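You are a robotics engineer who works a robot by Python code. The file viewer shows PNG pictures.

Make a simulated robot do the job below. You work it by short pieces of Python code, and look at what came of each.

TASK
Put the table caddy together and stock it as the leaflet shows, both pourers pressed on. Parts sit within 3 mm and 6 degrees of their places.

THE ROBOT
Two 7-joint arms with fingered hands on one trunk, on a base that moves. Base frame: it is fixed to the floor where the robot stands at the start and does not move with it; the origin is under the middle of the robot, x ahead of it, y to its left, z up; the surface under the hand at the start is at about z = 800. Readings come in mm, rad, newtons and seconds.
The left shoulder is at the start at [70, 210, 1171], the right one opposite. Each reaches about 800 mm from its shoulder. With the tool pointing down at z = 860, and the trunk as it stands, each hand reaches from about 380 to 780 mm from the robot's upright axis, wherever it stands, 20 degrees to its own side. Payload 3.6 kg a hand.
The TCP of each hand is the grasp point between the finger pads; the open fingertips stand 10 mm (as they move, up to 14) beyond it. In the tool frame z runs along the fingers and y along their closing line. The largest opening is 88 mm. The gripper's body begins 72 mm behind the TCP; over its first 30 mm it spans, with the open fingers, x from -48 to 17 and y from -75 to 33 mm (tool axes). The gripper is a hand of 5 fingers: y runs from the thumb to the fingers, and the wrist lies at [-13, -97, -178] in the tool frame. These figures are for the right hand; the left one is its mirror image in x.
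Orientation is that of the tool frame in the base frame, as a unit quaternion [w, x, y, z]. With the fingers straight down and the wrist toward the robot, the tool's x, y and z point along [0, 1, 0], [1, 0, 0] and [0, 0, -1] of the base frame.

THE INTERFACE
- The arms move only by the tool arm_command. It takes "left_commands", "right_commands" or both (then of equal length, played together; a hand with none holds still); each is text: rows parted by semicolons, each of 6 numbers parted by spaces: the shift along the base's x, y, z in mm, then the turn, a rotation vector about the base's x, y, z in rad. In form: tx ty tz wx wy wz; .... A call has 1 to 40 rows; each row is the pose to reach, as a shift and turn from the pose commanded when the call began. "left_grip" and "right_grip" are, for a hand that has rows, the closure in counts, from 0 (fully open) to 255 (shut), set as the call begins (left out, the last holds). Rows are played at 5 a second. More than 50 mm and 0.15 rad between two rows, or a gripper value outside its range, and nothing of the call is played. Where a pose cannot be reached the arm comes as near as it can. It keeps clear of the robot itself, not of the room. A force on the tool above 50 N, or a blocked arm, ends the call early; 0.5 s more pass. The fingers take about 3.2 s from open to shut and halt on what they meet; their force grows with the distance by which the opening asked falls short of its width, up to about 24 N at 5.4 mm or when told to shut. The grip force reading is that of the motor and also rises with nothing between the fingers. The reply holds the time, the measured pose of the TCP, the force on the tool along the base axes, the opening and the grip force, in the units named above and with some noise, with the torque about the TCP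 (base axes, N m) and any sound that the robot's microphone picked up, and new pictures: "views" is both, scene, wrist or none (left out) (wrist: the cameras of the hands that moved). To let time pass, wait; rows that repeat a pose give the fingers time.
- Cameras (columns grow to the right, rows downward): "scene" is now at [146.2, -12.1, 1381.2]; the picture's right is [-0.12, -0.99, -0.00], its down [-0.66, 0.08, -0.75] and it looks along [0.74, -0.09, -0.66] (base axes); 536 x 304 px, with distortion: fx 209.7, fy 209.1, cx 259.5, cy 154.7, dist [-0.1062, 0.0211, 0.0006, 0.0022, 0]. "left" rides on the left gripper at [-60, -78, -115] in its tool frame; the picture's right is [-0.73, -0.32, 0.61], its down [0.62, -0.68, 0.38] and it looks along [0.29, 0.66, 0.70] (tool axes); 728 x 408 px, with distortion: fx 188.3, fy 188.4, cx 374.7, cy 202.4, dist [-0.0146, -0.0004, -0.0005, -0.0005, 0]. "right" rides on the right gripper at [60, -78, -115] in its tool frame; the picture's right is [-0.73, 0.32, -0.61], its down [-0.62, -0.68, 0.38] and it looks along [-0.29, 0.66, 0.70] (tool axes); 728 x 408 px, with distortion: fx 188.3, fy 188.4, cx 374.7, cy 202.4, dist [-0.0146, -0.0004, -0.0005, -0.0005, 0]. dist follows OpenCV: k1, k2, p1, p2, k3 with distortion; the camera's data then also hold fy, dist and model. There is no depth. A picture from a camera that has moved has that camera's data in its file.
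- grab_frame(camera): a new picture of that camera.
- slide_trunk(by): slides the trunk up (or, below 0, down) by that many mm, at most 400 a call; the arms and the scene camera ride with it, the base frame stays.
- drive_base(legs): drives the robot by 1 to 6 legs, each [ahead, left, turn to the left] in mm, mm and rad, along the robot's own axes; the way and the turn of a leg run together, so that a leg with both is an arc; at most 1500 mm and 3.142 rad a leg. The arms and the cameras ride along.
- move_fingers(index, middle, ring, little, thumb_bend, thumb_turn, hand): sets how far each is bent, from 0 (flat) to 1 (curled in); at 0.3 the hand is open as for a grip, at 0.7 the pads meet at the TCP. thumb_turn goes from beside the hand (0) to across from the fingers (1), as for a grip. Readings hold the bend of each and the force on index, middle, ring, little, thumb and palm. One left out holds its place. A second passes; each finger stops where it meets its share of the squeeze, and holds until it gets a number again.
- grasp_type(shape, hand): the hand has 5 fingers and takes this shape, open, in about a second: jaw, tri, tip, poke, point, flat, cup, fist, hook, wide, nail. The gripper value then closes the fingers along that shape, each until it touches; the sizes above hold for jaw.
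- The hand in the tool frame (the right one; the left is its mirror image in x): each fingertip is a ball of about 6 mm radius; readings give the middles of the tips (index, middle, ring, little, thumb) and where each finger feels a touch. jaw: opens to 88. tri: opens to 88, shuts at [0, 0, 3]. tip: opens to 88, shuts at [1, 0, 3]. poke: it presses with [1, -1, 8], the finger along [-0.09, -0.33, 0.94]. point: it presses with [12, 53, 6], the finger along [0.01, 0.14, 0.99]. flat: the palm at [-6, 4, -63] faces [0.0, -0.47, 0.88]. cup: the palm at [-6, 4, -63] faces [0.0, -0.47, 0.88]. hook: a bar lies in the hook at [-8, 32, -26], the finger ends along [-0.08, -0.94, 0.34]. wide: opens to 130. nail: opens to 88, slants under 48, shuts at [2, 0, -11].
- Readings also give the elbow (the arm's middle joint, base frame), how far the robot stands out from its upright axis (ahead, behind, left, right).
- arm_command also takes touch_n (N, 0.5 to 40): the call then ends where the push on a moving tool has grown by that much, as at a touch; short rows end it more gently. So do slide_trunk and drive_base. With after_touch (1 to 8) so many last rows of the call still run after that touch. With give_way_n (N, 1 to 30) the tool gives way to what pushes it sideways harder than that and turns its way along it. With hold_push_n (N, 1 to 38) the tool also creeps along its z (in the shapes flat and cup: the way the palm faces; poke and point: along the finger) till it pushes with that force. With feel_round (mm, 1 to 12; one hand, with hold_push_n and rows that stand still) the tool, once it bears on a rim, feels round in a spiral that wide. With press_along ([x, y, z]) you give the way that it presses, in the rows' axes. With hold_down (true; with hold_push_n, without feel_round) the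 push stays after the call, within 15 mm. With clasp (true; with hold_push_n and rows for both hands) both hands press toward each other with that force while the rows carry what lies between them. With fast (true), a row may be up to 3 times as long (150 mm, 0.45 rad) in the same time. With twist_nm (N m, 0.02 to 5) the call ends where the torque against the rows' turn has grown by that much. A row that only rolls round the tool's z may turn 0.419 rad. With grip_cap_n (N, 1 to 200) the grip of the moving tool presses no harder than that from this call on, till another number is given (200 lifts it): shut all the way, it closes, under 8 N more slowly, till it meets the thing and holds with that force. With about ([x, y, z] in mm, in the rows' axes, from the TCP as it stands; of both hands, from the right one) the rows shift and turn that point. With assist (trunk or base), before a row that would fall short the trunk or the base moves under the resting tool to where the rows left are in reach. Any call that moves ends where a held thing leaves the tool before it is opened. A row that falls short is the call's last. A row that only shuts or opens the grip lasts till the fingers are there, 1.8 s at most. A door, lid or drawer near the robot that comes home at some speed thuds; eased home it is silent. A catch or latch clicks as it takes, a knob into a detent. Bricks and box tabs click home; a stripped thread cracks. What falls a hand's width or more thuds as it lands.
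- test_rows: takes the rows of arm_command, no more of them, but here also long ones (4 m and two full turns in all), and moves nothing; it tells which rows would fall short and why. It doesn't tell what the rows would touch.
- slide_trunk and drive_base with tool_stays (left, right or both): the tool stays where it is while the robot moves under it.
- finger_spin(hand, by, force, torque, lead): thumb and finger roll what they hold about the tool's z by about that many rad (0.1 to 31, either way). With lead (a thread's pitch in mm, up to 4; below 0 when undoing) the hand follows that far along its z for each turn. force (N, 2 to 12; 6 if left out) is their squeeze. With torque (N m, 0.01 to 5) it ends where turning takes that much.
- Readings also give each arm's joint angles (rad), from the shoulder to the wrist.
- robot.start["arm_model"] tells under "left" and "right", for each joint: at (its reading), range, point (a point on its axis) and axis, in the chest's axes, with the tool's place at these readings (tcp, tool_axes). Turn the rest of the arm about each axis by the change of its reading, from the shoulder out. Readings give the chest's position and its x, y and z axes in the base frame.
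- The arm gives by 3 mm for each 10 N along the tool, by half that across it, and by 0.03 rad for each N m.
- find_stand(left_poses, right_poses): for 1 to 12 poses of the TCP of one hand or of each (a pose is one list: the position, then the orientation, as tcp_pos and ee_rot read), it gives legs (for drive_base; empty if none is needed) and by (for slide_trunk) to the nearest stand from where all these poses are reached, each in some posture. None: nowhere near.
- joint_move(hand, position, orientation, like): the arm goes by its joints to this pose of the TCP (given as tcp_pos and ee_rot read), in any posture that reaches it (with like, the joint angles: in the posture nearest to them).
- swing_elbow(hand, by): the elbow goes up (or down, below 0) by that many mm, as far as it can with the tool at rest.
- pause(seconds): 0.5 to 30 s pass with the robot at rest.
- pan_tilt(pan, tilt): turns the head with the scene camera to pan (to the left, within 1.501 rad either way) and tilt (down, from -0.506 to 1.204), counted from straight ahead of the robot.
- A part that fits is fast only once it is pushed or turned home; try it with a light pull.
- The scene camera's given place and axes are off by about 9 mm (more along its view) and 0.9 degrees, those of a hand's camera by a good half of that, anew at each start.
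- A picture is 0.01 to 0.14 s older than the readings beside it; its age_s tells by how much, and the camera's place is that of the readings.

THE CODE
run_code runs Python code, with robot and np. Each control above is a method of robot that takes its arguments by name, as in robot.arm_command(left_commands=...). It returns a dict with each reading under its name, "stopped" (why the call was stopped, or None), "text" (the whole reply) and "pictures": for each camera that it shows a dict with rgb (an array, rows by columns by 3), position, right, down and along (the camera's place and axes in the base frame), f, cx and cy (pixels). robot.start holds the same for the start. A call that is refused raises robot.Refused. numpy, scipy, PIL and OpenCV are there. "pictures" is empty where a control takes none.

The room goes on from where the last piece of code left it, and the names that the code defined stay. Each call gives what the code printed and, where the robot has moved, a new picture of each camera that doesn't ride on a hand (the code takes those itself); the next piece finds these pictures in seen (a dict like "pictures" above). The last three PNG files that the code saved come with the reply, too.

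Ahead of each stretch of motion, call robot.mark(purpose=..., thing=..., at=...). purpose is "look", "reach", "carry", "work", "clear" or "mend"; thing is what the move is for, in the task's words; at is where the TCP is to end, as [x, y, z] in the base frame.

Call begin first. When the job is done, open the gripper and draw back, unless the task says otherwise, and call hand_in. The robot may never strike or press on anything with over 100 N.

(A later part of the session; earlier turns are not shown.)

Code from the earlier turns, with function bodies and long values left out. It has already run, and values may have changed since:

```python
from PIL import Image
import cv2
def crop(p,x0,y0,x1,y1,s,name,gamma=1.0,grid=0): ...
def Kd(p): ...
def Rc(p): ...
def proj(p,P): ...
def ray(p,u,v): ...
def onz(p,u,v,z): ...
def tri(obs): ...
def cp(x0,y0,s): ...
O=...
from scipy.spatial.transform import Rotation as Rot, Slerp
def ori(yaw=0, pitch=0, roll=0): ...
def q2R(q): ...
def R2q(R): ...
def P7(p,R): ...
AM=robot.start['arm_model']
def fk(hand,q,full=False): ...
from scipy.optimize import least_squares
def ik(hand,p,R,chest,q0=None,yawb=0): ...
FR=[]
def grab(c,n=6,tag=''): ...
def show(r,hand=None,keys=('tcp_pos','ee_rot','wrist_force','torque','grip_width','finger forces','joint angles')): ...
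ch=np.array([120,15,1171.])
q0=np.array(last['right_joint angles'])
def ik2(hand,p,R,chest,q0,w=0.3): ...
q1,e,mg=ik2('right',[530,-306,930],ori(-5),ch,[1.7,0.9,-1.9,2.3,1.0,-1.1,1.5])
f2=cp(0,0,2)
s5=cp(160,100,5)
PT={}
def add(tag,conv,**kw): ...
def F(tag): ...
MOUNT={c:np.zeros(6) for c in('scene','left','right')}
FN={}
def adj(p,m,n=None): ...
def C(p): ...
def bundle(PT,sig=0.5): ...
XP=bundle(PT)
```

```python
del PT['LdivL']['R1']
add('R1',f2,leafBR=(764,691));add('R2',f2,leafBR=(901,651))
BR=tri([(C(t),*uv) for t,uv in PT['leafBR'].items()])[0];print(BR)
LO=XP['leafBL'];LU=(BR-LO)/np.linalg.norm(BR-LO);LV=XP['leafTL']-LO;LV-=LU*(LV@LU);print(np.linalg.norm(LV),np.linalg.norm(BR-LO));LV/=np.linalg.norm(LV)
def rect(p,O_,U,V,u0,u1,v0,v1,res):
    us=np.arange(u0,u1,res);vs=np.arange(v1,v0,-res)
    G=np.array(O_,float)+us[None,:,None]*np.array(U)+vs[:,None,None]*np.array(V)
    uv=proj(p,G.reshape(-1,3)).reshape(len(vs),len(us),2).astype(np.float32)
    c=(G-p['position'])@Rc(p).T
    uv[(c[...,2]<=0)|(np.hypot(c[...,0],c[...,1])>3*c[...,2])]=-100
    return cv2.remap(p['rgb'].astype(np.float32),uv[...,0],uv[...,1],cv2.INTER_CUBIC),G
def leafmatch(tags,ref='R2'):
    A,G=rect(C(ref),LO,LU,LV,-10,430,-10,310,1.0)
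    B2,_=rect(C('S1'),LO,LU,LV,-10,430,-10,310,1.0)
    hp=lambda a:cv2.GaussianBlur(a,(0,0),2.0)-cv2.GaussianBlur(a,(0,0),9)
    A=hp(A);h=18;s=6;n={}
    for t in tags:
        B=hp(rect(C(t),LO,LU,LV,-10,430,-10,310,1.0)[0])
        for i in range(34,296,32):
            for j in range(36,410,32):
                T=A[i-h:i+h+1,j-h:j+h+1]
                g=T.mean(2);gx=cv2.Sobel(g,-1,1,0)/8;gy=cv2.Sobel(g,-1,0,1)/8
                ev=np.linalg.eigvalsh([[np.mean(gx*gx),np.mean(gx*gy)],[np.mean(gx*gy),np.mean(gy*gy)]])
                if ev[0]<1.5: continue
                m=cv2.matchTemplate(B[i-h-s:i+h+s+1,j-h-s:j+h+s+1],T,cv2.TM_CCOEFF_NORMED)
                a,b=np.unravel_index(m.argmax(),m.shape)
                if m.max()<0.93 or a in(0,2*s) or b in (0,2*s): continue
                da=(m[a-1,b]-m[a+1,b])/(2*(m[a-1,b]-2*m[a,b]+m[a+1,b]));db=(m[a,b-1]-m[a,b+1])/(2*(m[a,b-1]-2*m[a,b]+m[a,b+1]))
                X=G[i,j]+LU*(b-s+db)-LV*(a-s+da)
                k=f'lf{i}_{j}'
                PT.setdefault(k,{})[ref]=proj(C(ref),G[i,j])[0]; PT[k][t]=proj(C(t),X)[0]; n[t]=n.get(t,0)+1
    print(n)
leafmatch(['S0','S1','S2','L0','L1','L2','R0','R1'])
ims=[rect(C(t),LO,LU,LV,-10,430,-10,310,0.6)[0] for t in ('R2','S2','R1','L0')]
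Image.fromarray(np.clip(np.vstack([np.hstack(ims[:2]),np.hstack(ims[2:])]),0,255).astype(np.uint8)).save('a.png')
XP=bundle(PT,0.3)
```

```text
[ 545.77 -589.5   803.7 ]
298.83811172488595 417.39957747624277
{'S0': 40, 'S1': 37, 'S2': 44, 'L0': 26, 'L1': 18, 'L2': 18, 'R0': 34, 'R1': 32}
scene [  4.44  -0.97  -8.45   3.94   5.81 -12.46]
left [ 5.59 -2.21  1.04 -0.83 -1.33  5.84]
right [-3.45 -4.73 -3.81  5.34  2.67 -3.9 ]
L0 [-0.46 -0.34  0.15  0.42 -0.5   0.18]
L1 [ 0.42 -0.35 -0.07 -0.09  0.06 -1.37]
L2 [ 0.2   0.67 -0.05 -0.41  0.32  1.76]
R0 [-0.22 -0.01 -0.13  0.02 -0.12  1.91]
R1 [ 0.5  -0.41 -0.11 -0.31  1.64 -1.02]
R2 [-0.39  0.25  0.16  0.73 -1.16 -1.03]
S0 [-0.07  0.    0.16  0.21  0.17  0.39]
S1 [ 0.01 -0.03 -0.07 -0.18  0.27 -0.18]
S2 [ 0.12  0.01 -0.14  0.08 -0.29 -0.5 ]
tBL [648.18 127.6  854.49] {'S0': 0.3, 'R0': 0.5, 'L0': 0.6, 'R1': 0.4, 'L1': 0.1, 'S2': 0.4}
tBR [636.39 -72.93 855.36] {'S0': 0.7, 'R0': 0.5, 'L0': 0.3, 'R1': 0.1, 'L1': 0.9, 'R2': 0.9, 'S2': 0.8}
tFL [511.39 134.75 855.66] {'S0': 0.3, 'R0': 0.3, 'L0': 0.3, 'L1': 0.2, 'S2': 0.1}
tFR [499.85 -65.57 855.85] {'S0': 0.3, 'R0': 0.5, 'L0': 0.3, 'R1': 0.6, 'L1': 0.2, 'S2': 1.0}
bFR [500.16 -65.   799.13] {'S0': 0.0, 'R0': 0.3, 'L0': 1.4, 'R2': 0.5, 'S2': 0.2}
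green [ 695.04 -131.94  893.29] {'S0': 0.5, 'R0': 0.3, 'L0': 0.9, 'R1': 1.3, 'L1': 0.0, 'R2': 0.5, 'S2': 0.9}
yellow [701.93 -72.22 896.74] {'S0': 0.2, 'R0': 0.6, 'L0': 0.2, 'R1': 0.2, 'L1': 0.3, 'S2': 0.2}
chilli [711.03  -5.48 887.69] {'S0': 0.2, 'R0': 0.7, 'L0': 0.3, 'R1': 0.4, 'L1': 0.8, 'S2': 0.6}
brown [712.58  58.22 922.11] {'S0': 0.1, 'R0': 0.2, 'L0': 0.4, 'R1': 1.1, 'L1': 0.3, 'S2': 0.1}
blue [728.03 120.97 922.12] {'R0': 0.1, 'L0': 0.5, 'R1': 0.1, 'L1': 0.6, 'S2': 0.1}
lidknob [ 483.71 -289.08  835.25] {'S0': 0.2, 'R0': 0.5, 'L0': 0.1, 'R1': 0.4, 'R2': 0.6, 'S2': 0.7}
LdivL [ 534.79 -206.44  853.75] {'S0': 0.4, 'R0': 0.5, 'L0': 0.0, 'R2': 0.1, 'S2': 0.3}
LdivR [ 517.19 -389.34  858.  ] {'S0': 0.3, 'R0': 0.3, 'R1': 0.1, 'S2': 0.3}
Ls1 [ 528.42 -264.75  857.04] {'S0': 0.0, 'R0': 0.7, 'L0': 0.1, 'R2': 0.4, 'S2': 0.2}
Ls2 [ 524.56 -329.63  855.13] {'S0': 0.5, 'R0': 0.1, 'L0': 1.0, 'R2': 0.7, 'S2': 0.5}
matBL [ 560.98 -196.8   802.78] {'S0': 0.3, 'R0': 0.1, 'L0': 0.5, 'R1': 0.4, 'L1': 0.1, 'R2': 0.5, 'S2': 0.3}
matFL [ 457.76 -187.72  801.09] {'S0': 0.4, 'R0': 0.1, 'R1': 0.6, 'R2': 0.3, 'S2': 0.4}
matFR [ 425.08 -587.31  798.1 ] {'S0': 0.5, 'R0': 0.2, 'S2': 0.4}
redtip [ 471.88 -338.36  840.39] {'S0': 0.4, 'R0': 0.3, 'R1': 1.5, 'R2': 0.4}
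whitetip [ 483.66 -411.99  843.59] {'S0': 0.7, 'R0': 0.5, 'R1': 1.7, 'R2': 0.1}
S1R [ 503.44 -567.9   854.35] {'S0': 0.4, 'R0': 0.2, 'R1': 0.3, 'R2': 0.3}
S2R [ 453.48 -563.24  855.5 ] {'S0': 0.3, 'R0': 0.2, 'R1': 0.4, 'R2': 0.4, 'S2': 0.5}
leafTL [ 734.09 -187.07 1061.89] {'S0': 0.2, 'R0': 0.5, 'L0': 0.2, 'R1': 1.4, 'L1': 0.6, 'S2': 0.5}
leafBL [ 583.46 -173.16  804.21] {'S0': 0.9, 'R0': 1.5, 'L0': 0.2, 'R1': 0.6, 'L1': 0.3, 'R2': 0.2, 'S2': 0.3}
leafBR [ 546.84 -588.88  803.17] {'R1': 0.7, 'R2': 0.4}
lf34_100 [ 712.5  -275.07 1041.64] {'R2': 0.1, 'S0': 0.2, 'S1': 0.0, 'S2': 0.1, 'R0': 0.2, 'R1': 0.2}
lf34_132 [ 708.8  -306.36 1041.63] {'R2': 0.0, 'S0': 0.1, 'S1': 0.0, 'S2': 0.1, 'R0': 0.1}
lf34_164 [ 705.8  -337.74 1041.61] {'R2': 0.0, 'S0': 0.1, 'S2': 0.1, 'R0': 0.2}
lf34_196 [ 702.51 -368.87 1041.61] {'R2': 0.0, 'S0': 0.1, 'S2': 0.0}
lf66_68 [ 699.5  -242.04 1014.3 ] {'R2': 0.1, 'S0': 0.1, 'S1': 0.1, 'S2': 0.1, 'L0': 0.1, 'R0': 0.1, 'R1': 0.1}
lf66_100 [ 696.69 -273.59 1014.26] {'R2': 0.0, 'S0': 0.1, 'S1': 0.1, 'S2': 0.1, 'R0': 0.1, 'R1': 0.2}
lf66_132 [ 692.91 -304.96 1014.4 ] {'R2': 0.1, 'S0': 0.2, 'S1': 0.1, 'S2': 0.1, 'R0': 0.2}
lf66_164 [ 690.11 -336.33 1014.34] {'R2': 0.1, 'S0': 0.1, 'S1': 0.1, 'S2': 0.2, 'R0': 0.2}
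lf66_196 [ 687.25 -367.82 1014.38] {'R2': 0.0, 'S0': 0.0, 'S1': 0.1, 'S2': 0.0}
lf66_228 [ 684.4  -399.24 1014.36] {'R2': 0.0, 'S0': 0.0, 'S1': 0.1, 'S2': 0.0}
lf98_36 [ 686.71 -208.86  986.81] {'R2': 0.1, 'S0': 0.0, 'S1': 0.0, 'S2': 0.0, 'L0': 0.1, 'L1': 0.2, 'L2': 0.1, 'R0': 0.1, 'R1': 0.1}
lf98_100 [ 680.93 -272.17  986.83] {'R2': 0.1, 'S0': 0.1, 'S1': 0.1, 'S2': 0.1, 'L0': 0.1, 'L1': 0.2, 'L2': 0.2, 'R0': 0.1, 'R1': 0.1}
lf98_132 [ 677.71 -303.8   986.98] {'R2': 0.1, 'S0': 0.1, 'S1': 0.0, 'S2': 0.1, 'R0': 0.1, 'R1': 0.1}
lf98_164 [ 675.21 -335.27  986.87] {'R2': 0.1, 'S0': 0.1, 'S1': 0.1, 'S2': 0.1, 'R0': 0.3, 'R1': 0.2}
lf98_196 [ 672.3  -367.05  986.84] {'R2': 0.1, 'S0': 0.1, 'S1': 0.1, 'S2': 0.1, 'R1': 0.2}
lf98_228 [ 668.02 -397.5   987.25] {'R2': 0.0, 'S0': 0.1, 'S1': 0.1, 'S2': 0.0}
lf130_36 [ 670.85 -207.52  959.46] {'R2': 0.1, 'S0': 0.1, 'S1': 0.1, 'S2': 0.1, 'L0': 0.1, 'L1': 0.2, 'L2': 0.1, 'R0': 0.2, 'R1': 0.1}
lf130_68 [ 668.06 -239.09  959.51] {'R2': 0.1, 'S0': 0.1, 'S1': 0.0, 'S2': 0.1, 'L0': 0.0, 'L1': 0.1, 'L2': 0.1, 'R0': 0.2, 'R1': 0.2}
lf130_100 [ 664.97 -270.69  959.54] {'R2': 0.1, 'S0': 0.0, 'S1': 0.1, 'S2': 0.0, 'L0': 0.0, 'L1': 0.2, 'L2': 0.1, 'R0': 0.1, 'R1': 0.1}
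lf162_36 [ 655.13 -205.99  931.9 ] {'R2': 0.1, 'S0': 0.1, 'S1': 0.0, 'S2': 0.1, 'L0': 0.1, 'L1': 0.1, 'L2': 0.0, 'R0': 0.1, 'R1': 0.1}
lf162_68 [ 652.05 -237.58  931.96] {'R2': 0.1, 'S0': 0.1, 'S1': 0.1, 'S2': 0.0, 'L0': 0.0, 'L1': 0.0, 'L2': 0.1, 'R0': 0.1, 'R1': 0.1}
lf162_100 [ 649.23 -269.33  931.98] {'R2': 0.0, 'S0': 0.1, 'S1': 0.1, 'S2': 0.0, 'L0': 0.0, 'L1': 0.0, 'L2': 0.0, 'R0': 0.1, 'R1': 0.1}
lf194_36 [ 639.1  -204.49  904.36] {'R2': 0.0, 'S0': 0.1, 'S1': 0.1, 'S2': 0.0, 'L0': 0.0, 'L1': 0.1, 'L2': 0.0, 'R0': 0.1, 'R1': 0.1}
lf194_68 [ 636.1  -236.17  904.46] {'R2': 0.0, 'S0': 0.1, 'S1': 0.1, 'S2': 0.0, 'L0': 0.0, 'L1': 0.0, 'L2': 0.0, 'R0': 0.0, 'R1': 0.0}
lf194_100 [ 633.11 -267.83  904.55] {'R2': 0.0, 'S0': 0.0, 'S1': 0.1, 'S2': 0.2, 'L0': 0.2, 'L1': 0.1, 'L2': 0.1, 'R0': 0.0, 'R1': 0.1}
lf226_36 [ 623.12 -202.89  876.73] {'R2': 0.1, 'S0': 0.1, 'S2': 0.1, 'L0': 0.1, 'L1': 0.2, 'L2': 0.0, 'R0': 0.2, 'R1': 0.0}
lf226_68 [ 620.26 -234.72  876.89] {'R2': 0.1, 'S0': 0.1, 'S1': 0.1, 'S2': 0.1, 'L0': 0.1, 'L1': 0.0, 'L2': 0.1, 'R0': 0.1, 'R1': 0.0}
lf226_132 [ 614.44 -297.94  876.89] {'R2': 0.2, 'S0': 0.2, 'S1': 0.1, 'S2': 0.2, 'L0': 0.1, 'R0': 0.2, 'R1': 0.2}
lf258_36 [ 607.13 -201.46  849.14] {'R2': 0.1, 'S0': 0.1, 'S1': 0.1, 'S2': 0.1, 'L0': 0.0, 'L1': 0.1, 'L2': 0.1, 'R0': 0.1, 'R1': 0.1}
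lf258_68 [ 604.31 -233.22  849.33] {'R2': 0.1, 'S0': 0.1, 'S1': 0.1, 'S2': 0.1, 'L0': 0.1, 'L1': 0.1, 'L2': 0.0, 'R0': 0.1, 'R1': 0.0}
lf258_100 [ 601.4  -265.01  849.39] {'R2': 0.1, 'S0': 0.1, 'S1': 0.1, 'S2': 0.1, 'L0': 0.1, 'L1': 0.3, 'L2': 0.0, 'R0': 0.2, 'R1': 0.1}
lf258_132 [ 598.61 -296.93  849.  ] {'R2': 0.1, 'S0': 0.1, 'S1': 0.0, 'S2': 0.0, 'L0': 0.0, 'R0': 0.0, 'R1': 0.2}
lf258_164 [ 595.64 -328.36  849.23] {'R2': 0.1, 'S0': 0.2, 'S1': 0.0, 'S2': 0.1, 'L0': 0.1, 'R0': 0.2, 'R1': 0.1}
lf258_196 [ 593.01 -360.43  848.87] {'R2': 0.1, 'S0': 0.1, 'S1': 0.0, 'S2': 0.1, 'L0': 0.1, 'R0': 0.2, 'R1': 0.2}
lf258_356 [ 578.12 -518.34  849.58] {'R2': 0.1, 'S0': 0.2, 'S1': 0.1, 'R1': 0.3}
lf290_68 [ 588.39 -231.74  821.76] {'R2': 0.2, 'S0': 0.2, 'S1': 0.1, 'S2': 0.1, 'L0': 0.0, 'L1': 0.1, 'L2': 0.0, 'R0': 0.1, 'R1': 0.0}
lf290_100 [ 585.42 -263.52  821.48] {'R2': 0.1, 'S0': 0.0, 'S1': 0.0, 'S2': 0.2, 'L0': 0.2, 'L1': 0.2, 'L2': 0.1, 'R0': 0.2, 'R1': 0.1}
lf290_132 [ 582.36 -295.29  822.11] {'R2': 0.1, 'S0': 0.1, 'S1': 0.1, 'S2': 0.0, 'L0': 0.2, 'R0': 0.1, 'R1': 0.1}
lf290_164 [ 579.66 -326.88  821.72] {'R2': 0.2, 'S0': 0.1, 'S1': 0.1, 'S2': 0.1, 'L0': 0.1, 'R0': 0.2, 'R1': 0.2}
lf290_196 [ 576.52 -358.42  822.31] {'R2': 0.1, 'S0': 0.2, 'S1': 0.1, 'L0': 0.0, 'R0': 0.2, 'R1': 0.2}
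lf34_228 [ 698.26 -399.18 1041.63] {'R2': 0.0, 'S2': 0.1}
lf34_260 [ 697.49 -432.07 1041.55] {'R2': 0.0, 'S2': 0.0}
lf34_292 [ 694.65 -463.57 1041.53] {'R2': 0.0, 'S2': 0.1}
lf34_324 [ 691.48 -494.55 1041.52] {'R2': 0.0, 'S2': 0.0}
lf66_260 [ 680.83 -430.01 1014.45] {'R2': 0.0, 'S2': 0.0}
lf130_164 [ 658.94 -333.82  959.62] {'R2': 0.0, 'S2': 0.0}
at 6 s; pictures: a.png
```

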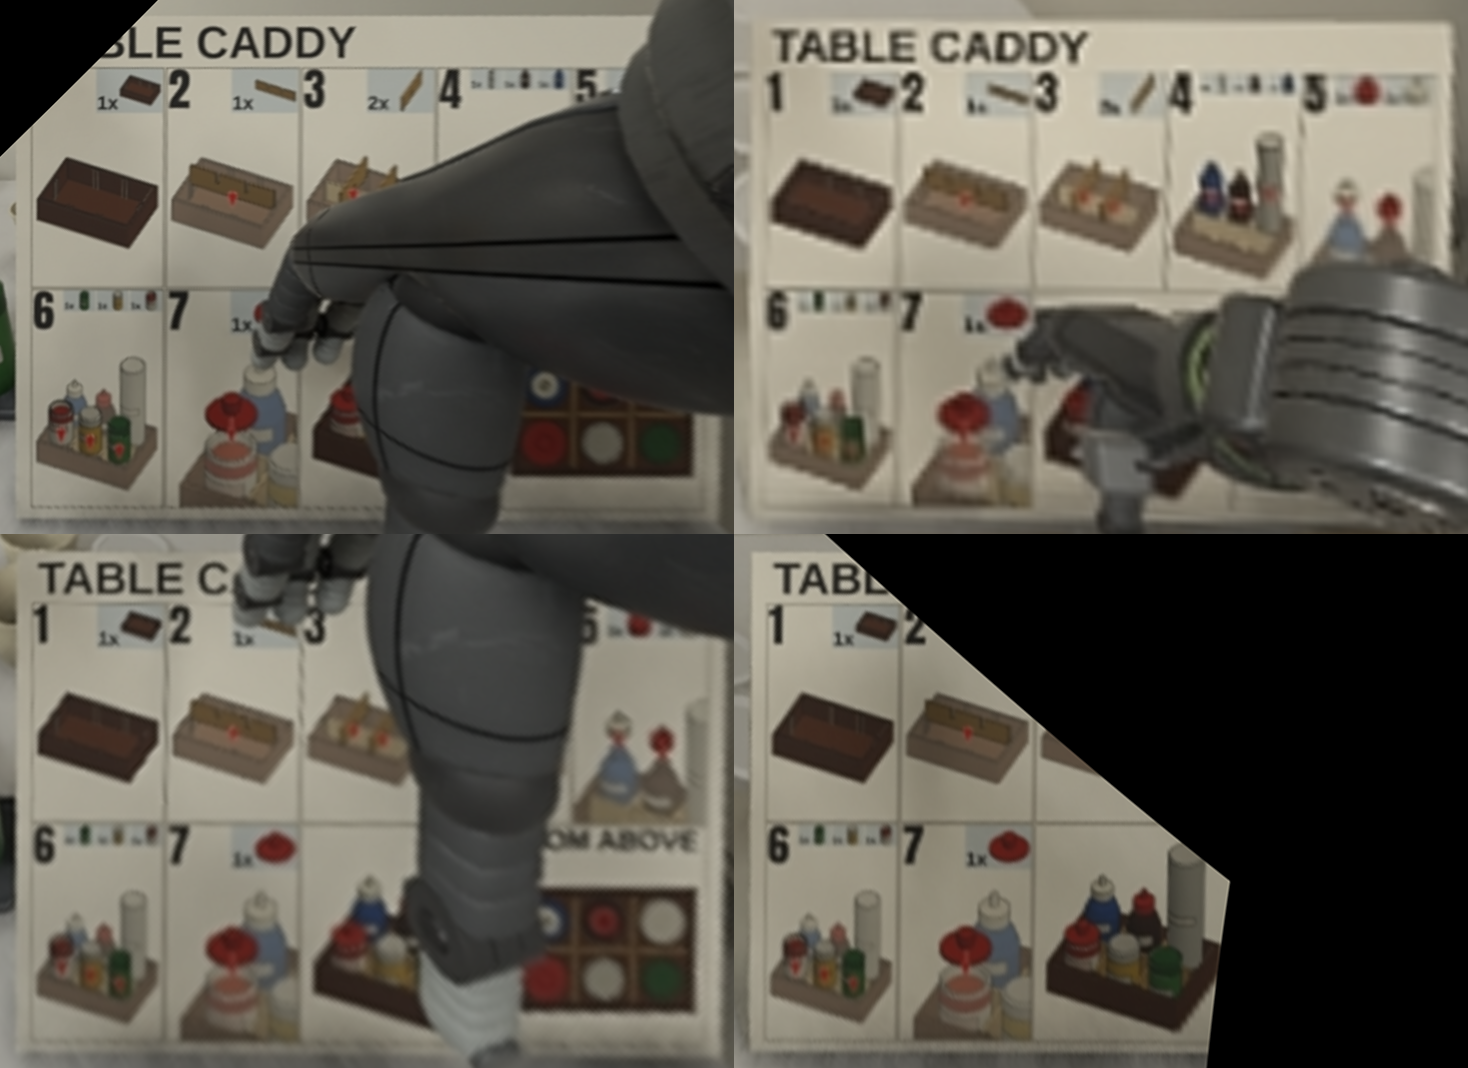

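```python
def view(p,ctr=None,half=(60,45),s=8,curves=(),pts=(),gamma=0.8,box=None,name=None):
    if box is None:
        u,v=proj(p,ctr)[0]; box=(int(u-half[0]),int(v-half[1]),int(u+half[0]),int(v+half[1]))
    x0,y0,x1,y1=box
    M=np.array([[s,0,(0.5-x0)*s-0.5],[0,s,(0.5-y0)*s-0.5]],float)
    a=255*(np.clip(p['rgb'],0,255).astype(np.float32)/255)**gamma
    b=np.clip(cv2.warpAffine(a,M,(int((x1-x0)*s),int((y1-y0)*s)),flags=cv2.INTER_CUBIC),0,255).astype(np.uint8).copy()
    T=lambda uv:(uv-[x0-.5,y0-.5])*s-0.5
    for c in curves:
        cv2.polylines(b,[np.round(np.clip(T(proj(p,c)),-1e5,1e5)*16).astype(np.int32)],False,(0,255,255),1,cv2.LINE_AA,4)
    for X in pts:
        q=T(proj(p,X))[0]; cv2.drawMarker(b,(int(round(q[0])),int(round(q[1]))),(0,255,0),cv2.MARKER_CROSS,9,1)
    cv2.putText(b,f"{p.get('tag')} {x0},{y0} x{s}",(4,14),0,0.5,(255,255,0),1)
    if name: Image.fromarray(b).save(name)
    return b
def sheet(ims,name,cols=2):
    H=max(i.shape[0] for i in ims);W=max(i.shape[1] for i in ims);rows=(len(ims)+cols-1)//cols
    o=np.zeros((H*rows,W*cols,3),np.uint8)
    for k,i in enumerate(ims): o[k//cols*H:k//cols*H+i.shape[0],k%cols*W:k%cols*W+i.shape[1]]=i
    Image.fromarray(o).save(name)
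def tips(rd,h): return np.array(rd[h+'_tcp_pos'])+q2R(rd[h+'_ee_rot']).apply(np.array(rd[h+'_fingertips']))
def ball(p,c,r):
    d=c-p['position'];d/=np.linalg.norm(d);a=np.cross(d,[0.1,0.2,1]);a/=np.linalg.norm(a);b=np.cross(d,a);t=np.linspace(0,2*np.pi,30)[:,None]
    return c+r*(np.cos(t)*a+np.sin(t)*b)
def seg(a,b,n=12): return np.linspace(a,b,n)
def frame(x,y,z,yaw):
    R=Rot.from_euler('z',yaw,degrees=True).as_matrix(); o=np.array([x,y,z],float)
    return lambda P:np.array(P,float)@R.T+o
def boxc(T,a,b,z0,z1):
    c=[(-a,-b),(a,-b),(a,b),(-a,b)];o=[]
    for i in range(4):
        p,q=c[i],c[(i+1)%4]
        o+=[T(seg([*p,z1],[*q,z1])),T(seg([*p,z0],[*q,z0])),T(seg([*p,z0],[*p,z1]))]
    return o
Td=frame(526.3,-297.6,0,-5.3)
cur=boxc(Td,2.5,92,803,855)
ims=[]
for t,h,hf,s in (('R2','right',(100,85),5),('S2','right',(50,42),10),('L2','left',(100,85),5),('S2','left',(40,34),12)):
    p=C(t);tp=tips(p['read'],h)
    ims.append(view(p,tp[[0,4]].mean(0),hf,s,[ball(p,c,6) for c in tp],gamma=0.7))
sheet(ims,'a.png')
sheet([view(C(t),Td([0,0,830]),hf,s,cur) for t,hf,s in (('R2',(95,70),5),('R1',(60,44),8),('R0',(48,35),10),('S1',(48,35),10))],'b.png')
```

```text
at 6 s; pictures: a.png, b.png
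```

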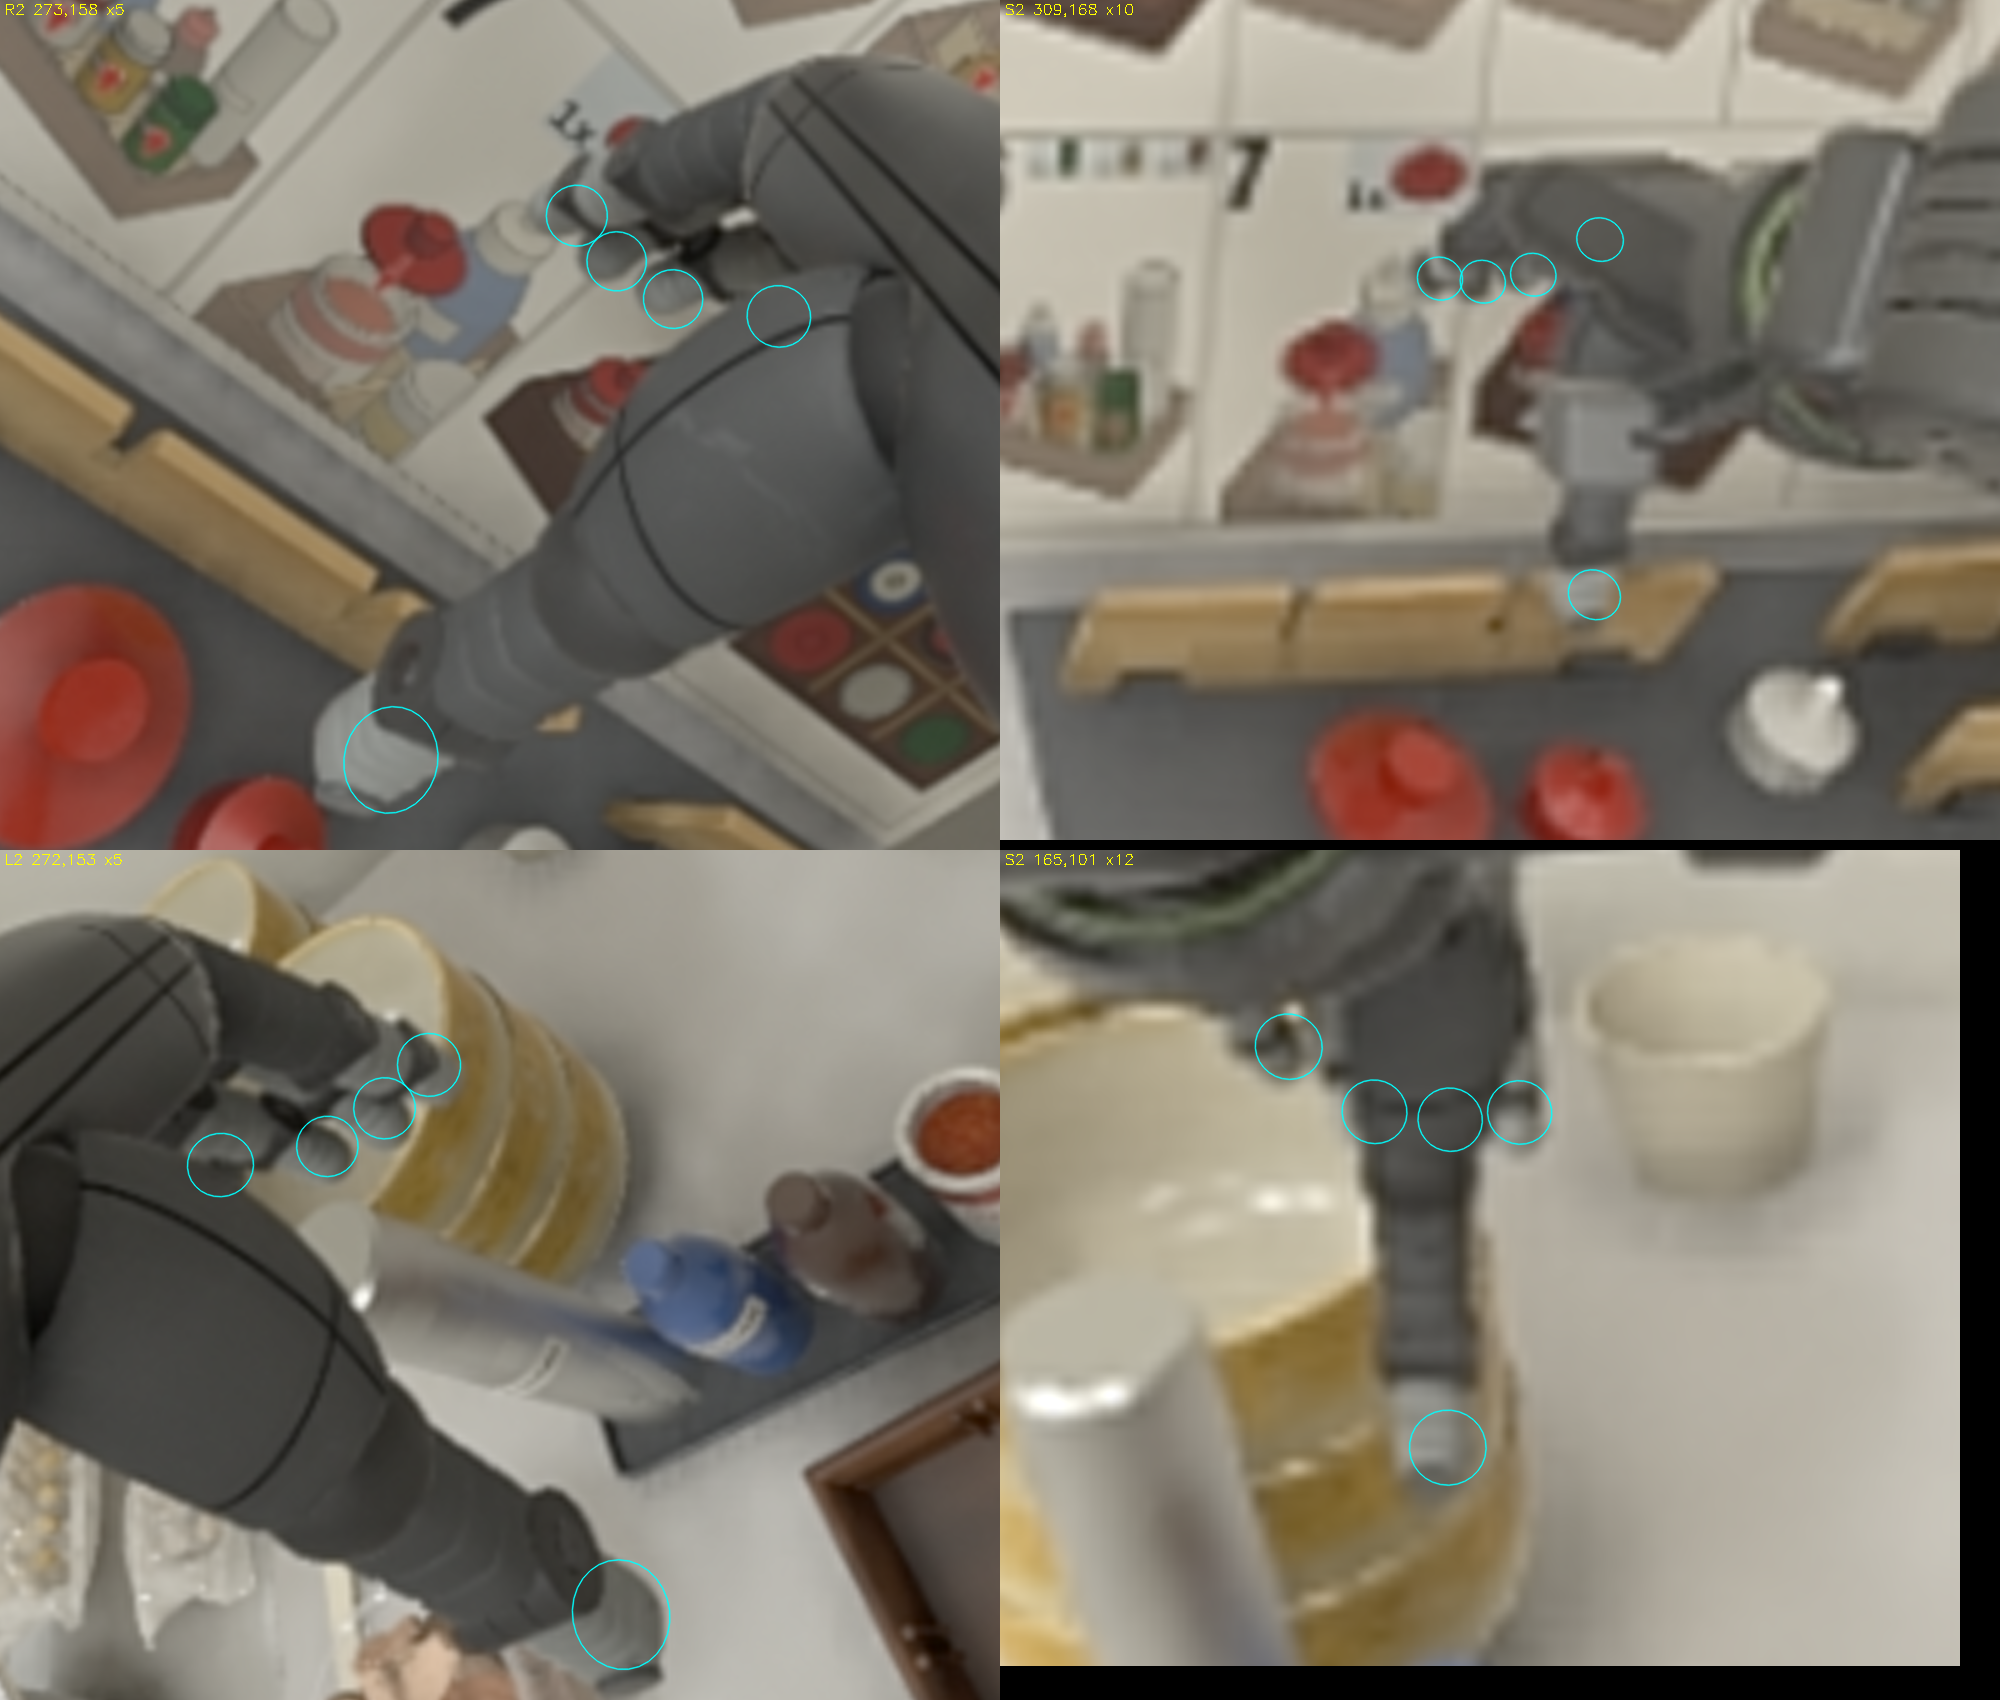

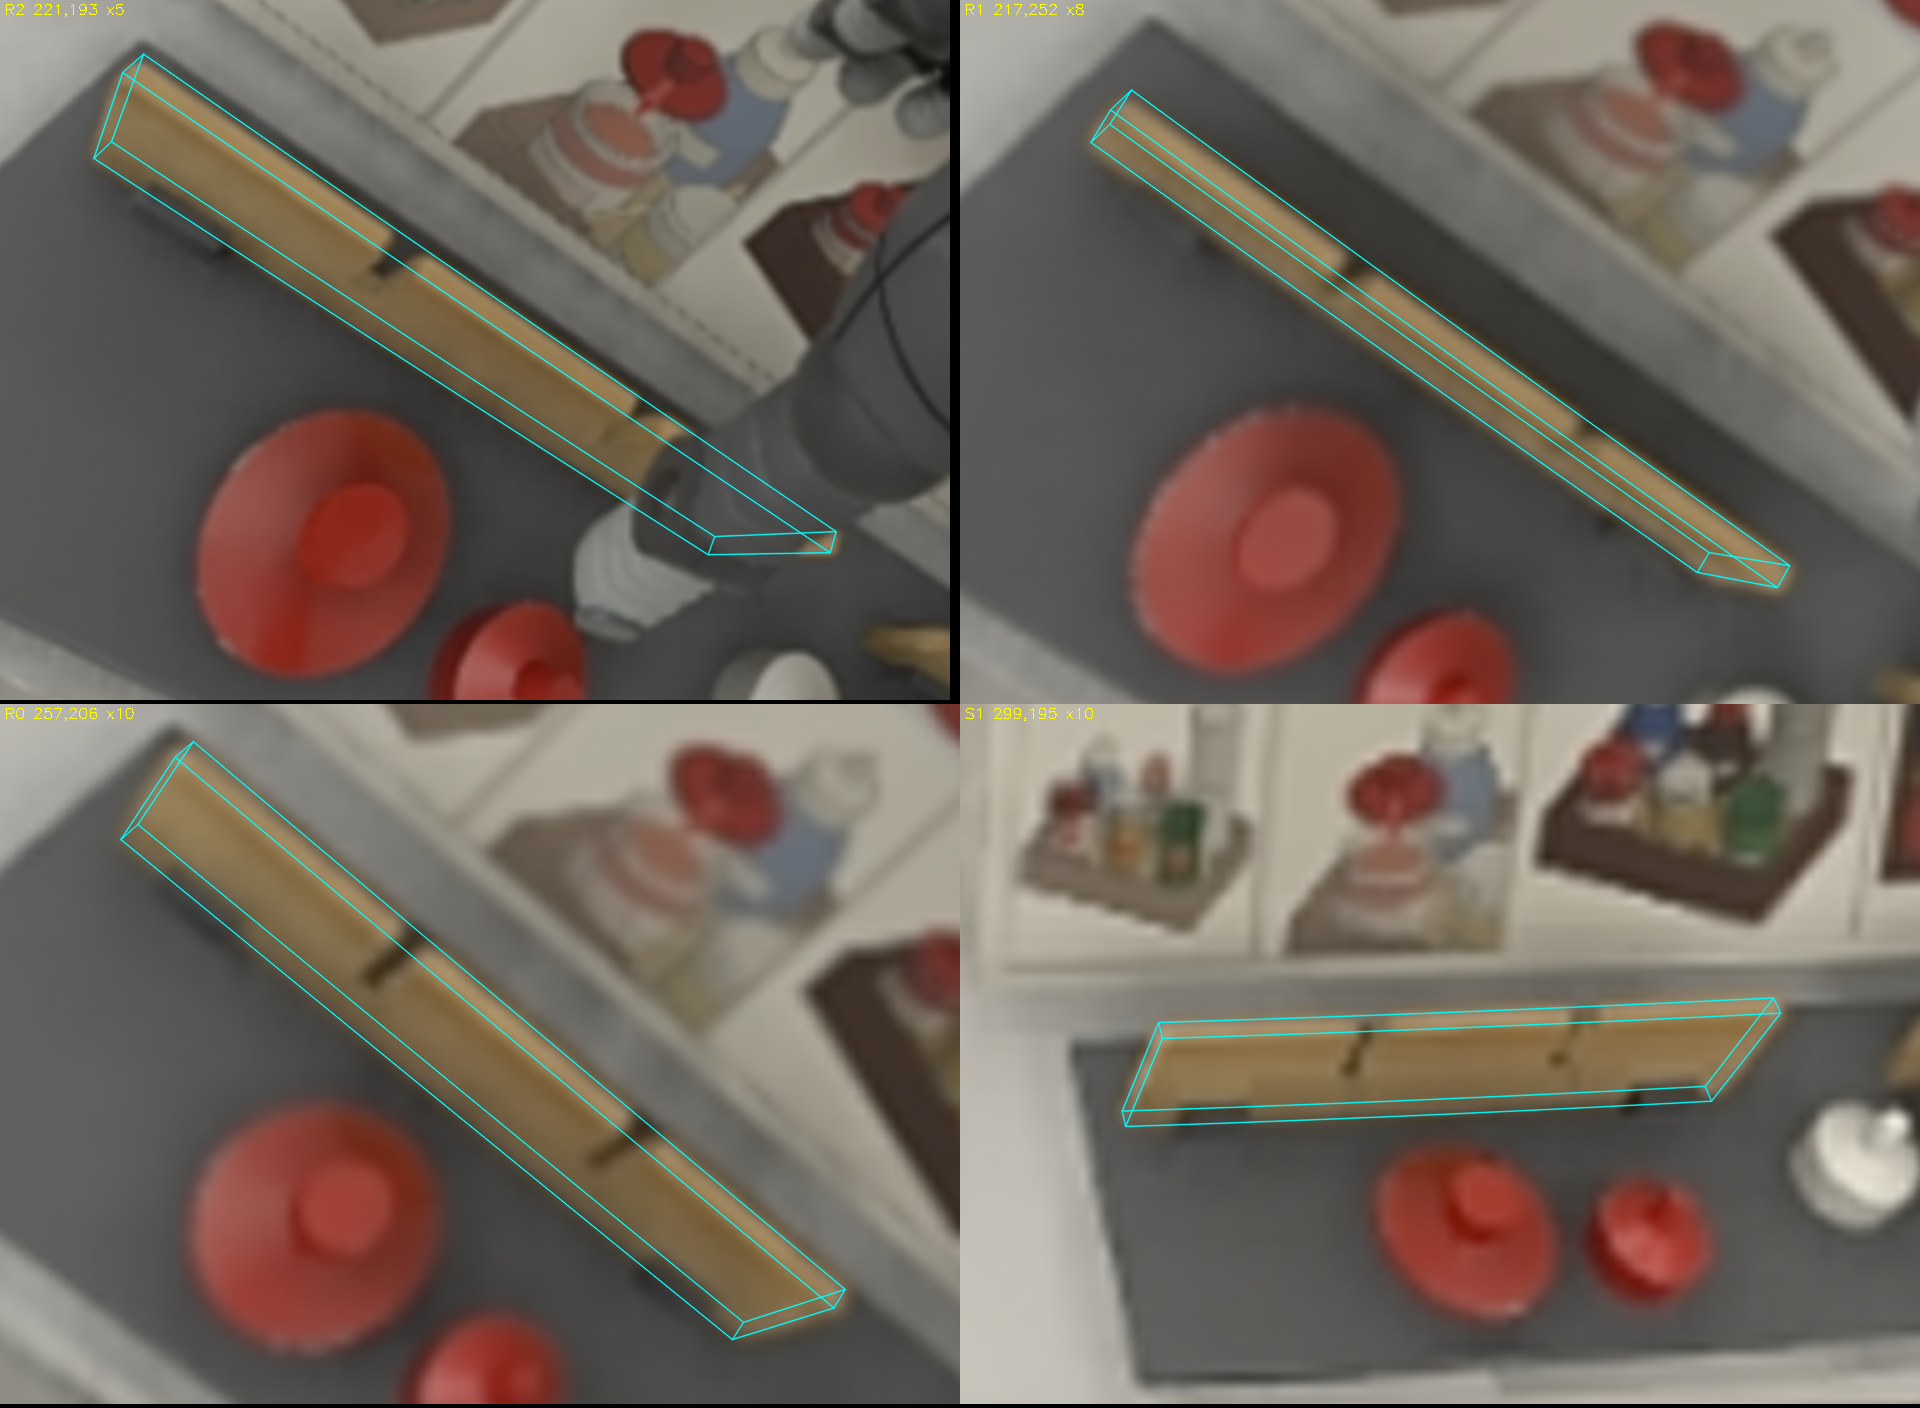

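```python
from scipy.ndimage import map_coordinates
def boxsil(p,T,a,b,z0,z1,step=4.,skip=()):
    # silhouette edges of a box: returns list of (points, tangent)
    O_=T([0,0,0]);A=np.array([T(e)-O_ for e in np.eye(3)]);c=A@(p['position']-O_)
    lo=np.array([-a,-b,z0]);hi=np.array([a,b,z1]);out=[]
    vis=lambda ax,s:(c[ax]>hi[ax]) if s else (c[ax]<lo[ax])
    for d in range(3):
        i,j=[k for k in range(3) if k!=d]
        for si in(0,1):
            for sj in(0,1):
                if vis(i,si)!=vis(j,sj) and (d,si,sj) not in skip: out.append((d,si,sj))
    return out
def boxedge(T,a,b,z0,z1,e,n):
    d,si,sj=e;i,j=[k for k in range(3) if k!=d];lo=np.array([-a,-b,z0]);hi=np.array([a,b,z1])
    P=np.zeros((n,3));P[:,i]=(lo,hi)[si][i];P[:,j]=(lo,hi)[sj][j];P[:,d]=lo[d]+(hi[d]-lo[d])*(np.arange(n)+1)/(n+1)
    return T(P)
def findedges(p,P,rad,chan=None,thr=4):
    uv=proj(p,P);tg=np.gradient(uv,axis=0);tg/=np.linalg.norm(tg,axis=1)[:,None]+1e-9;nm=np.c_[-tg[:,1],tg[:,0]]
    ss=np.arange(-rad-.5,rad+.51,0.125);Q=uv[:,None]+ss[None,:,None]*nm[:,None]
    if 'spl' not in F(p['tag']):
        from scipy.ndimage import spline_filter
        F(p['tag'])['spl']=[spline_filter(p['rgb'][...,k].astype(float)) for k in range(3)]
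    sp=F(p['tag'])['spl']
    I=np.stack([np.mean([map_coordinates(sp[k],[Q[...,1]+o*tg[:,1:2],Q[...,0]+o*tg[:,0:1]],prefilter=False,mode='nearest') for o in(-.7,0,.7)],0) for k in range(3)],-1)
    if chan is not None: I=I@np.array(chan,float).reshape(3,-1)
    g=np.linalg.norm(I[:,8:]-I[:,:-8],axis=-1);s2=ss[4:-4];k=g.argmax(1)
    H,W=p['rgb'].shape[:2]
    ok=(k>0)&(k<len(s2)-1)&(g.max(1)>thr)&(uv[:,0]>3)&(uv[:,0]<W-4)&(uv[:,1]>3)&(uv[:,1]<H-4)
    c=(P-p['position'])@Rc(p).T; ok&=(c[:,2]>0)&(np.hypot(c[:,0],c[:,1])<3*c[:,2])
    m=MASK.get(p['tag'])
    if m is not None: ok&=~m[np.clip(uv[:,1].round().astype(int),0,H-1),np.clip(uv[:,0].round().astype(int),0,W-1)]
    return uv+s2[k][:,None]*nm,nm,ok
MASK={}
def polymask(polys,shape=(408,728),s=2):
    m=np.zeros(shape,np.uint8)
    for pl in polys: cv2.fillPoly(m,[np.round(np.array(pl)/s).astype(np.int32)],1)
    return cv2.dilate(m,np.ones((7,7),np.uint8))>0
mR=polymask([[(1456,385),(1310,385),(1130,430),(900,338),(850,345),(760,390),(790,450),(775,510),(700,570),(670,610),(690,642),(800,590),(905,545),(950,620),(1020,670),(1050,816),(1456,816)]])
mL=polymask([[(0,375),(290,425),(570,330),(640,345),(725,390),(690,440),(700,520),(780,570),(810,630),(790,644),(620,570),(550,545),(410,700),(400,816),(0,816)]])
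for t in('R0','R1','R2'):MASK[t]=mR
for t in('L0','L1','L2'):MASK[t]=mL
def efit(model,x0,tags,sig,rads=(2.5,1.5,1.2),chan=None,thr=8,verbose=True):
    x0=np.array(x0,float);x=x0.copy();ps=[C(t) for t in tags]
    for rad in rads:
        xs=x.copy()
        obs=[[findedges(p,P,rad,chan,thr) for P in model(xs,p,xs)] for p in ps]
        def res(x): return [np.concatenate([np.sum((proj(p,P)-e)*n,1)[ok] for P,(e,n,ok) in zip(model(x,p,xs),ob)]) for p,ob in zip(ps,obs)]
        s=least_squares(lambda x:np.r_[np.concatenate(res(x))/0.25,(x-x0)/np.array(sig)],x,loss='cauchy',f_scale=1.5);x=s.x
    if verbose: print(x,{t:(len(r),round(float(np.median(np.abs(r))),2)) for t,r in zip(tags,res(x)) if len(r)})
    return x
def boxmodel(x,p,xs):
    T=frame(x[0],x[1],0,x[2]);Ts=frame(xs[0],xs[1],0,xs[2]);dims=[2*xs[3],2*xs[4],xs[6]-xs[5]]
    return [boxedge(T,*x[3:7],e,max(2,int(dims[e[0]]/5))) for e in boxsil(p,Ts,*xs[3:7])]
ALL=['S0','S1','S2','L0','L1','L2','R0','R1','R2']
TR=efit(boxmodel,[574,31,-3.3,68.5,100.5,800,855.5],ALL,[5]*7)
WOOD=[1,0,-1]
DL=efit(boxmodel,[526.3,-297.6,-5.3,2.5,92,803,855],ALL,[5,5,5,1,3,2,2],chan=WOOD)
print(tri([(C('R2'),*f2(838,640)),(C('R1'),*f2(678,676)),(C('S2'),*s5(1184,616))]),tri([(C('R2'),*f2(822,735)),(C('R1'),*f2(651,735)),(C('S2'),*s5(1227,695))]))
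```

```text
[574.26  31.07  -3.36  68.91 101.13 798.6  855.03] {'S0': (149, 0.14), 'S1': (155, 0.18), 'S2': (156, 0.17), 'L0': (133, 0.21), 'L1': (95, 0.13), 'L2': (96, 0.16), 'R0': (141, 0.17), 'R1': (106, 0.16), 'R2': (47, 0.22)}
[ 525.4  -298.06   -4.79    2.69   92.75  807.27  856.03] {'S0': (86, 0.09), 'S1': (88, 0.06), 'S2': (84, 0.08), 'L0': (70, 0.06), 'L1': (18, 0.08), 'L2': (19, 0.07), 'R0': (88, 0.07), 'R1': (96, 0.07), 'R2': (59, 0.08)}
(array([ 511.26, -433.13,  866.91]), [array([-0. ,  0.5]), array([0.4, 0.4]), array([-0.5, -0.1])]) (array([ 464.3 , -433.29,  862.03]), [array([-0.6,  0.8]), array([0.7, 0.7]), array([-0.7, -0.3])])
at 6 s; pictures: none, as the robot has not moved
```

```python
D1=efit(boxmodel,[508.5,-507.5,-5,2.5,60.5,807,856],['S0','S1','R1','R2'],[5,5,5,1,3,2,2],chan=WOOD)
D2=efit(boxmodel,[458.5,-503,-5,2.5,60.5,807,856],['S0','S1','S2','R0','R1','R2'],[5,5,5,1,3,2,2],chan=WOOD)
def traycurves(TR,zr=848):
    T=frame(TR[0],TR[1],0,TR[2]);cur=boxc(T,69,101,800,855)+boxc(T,61,93,806,855)
    for s in(-1,1):
        cur.append(T(seg([0,s*93,806],[0,s*93,855])))
        for y in(-31.8,31.8): cur.append(T(seg([s*61,y,806],[s*61,y,855])))
    return cur
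cur=traycurves(TR)
sheet([view(C(t),[574,31,830],hf,s,cur,gamma=0.55) for t,hf,s in (('R1',(120,88),4),('R0',(96,70),5),('L1',(96,70),5),('L0',(69,50),7))],'a.png')
view(C('R2'),box=(0,0,210,175),s=7,curves=cur,gamma=0.55,name='b.png')
cur=boxc(frame(D1[0],D1[1],0,D1[2]),*D1[3:])+boxc(frame(D2[0],D2[1],0,D2[2]),*D2[3:])
sheet([view(C(t),[485,-505,830],hf,s,cur) for t,hf,s in (('R2',(60,50),7),('S1',(42,35),10))],'c.png')
```

```text
[ 508.13 -507.09   -4.84    2.74   60.49  808.18  855.68] {'S0': (62, 0.16), 'S1': (62, 0.15), 'R1': (70, 0.15), 'R2': (61, 0.09)}
[ 458.25 -502.62   -4.82    2.83   60.46  810.22  855.84] {'S0': (65, 0.17), 'S1': (70, 0.08), 'S2': (70, 0.08), 'R0': (33, 0.08), 'R1': (68, 0.1), 'R2': (68, 0.09)}
at 6 s; pictures: a.png, b.png, c.png
```

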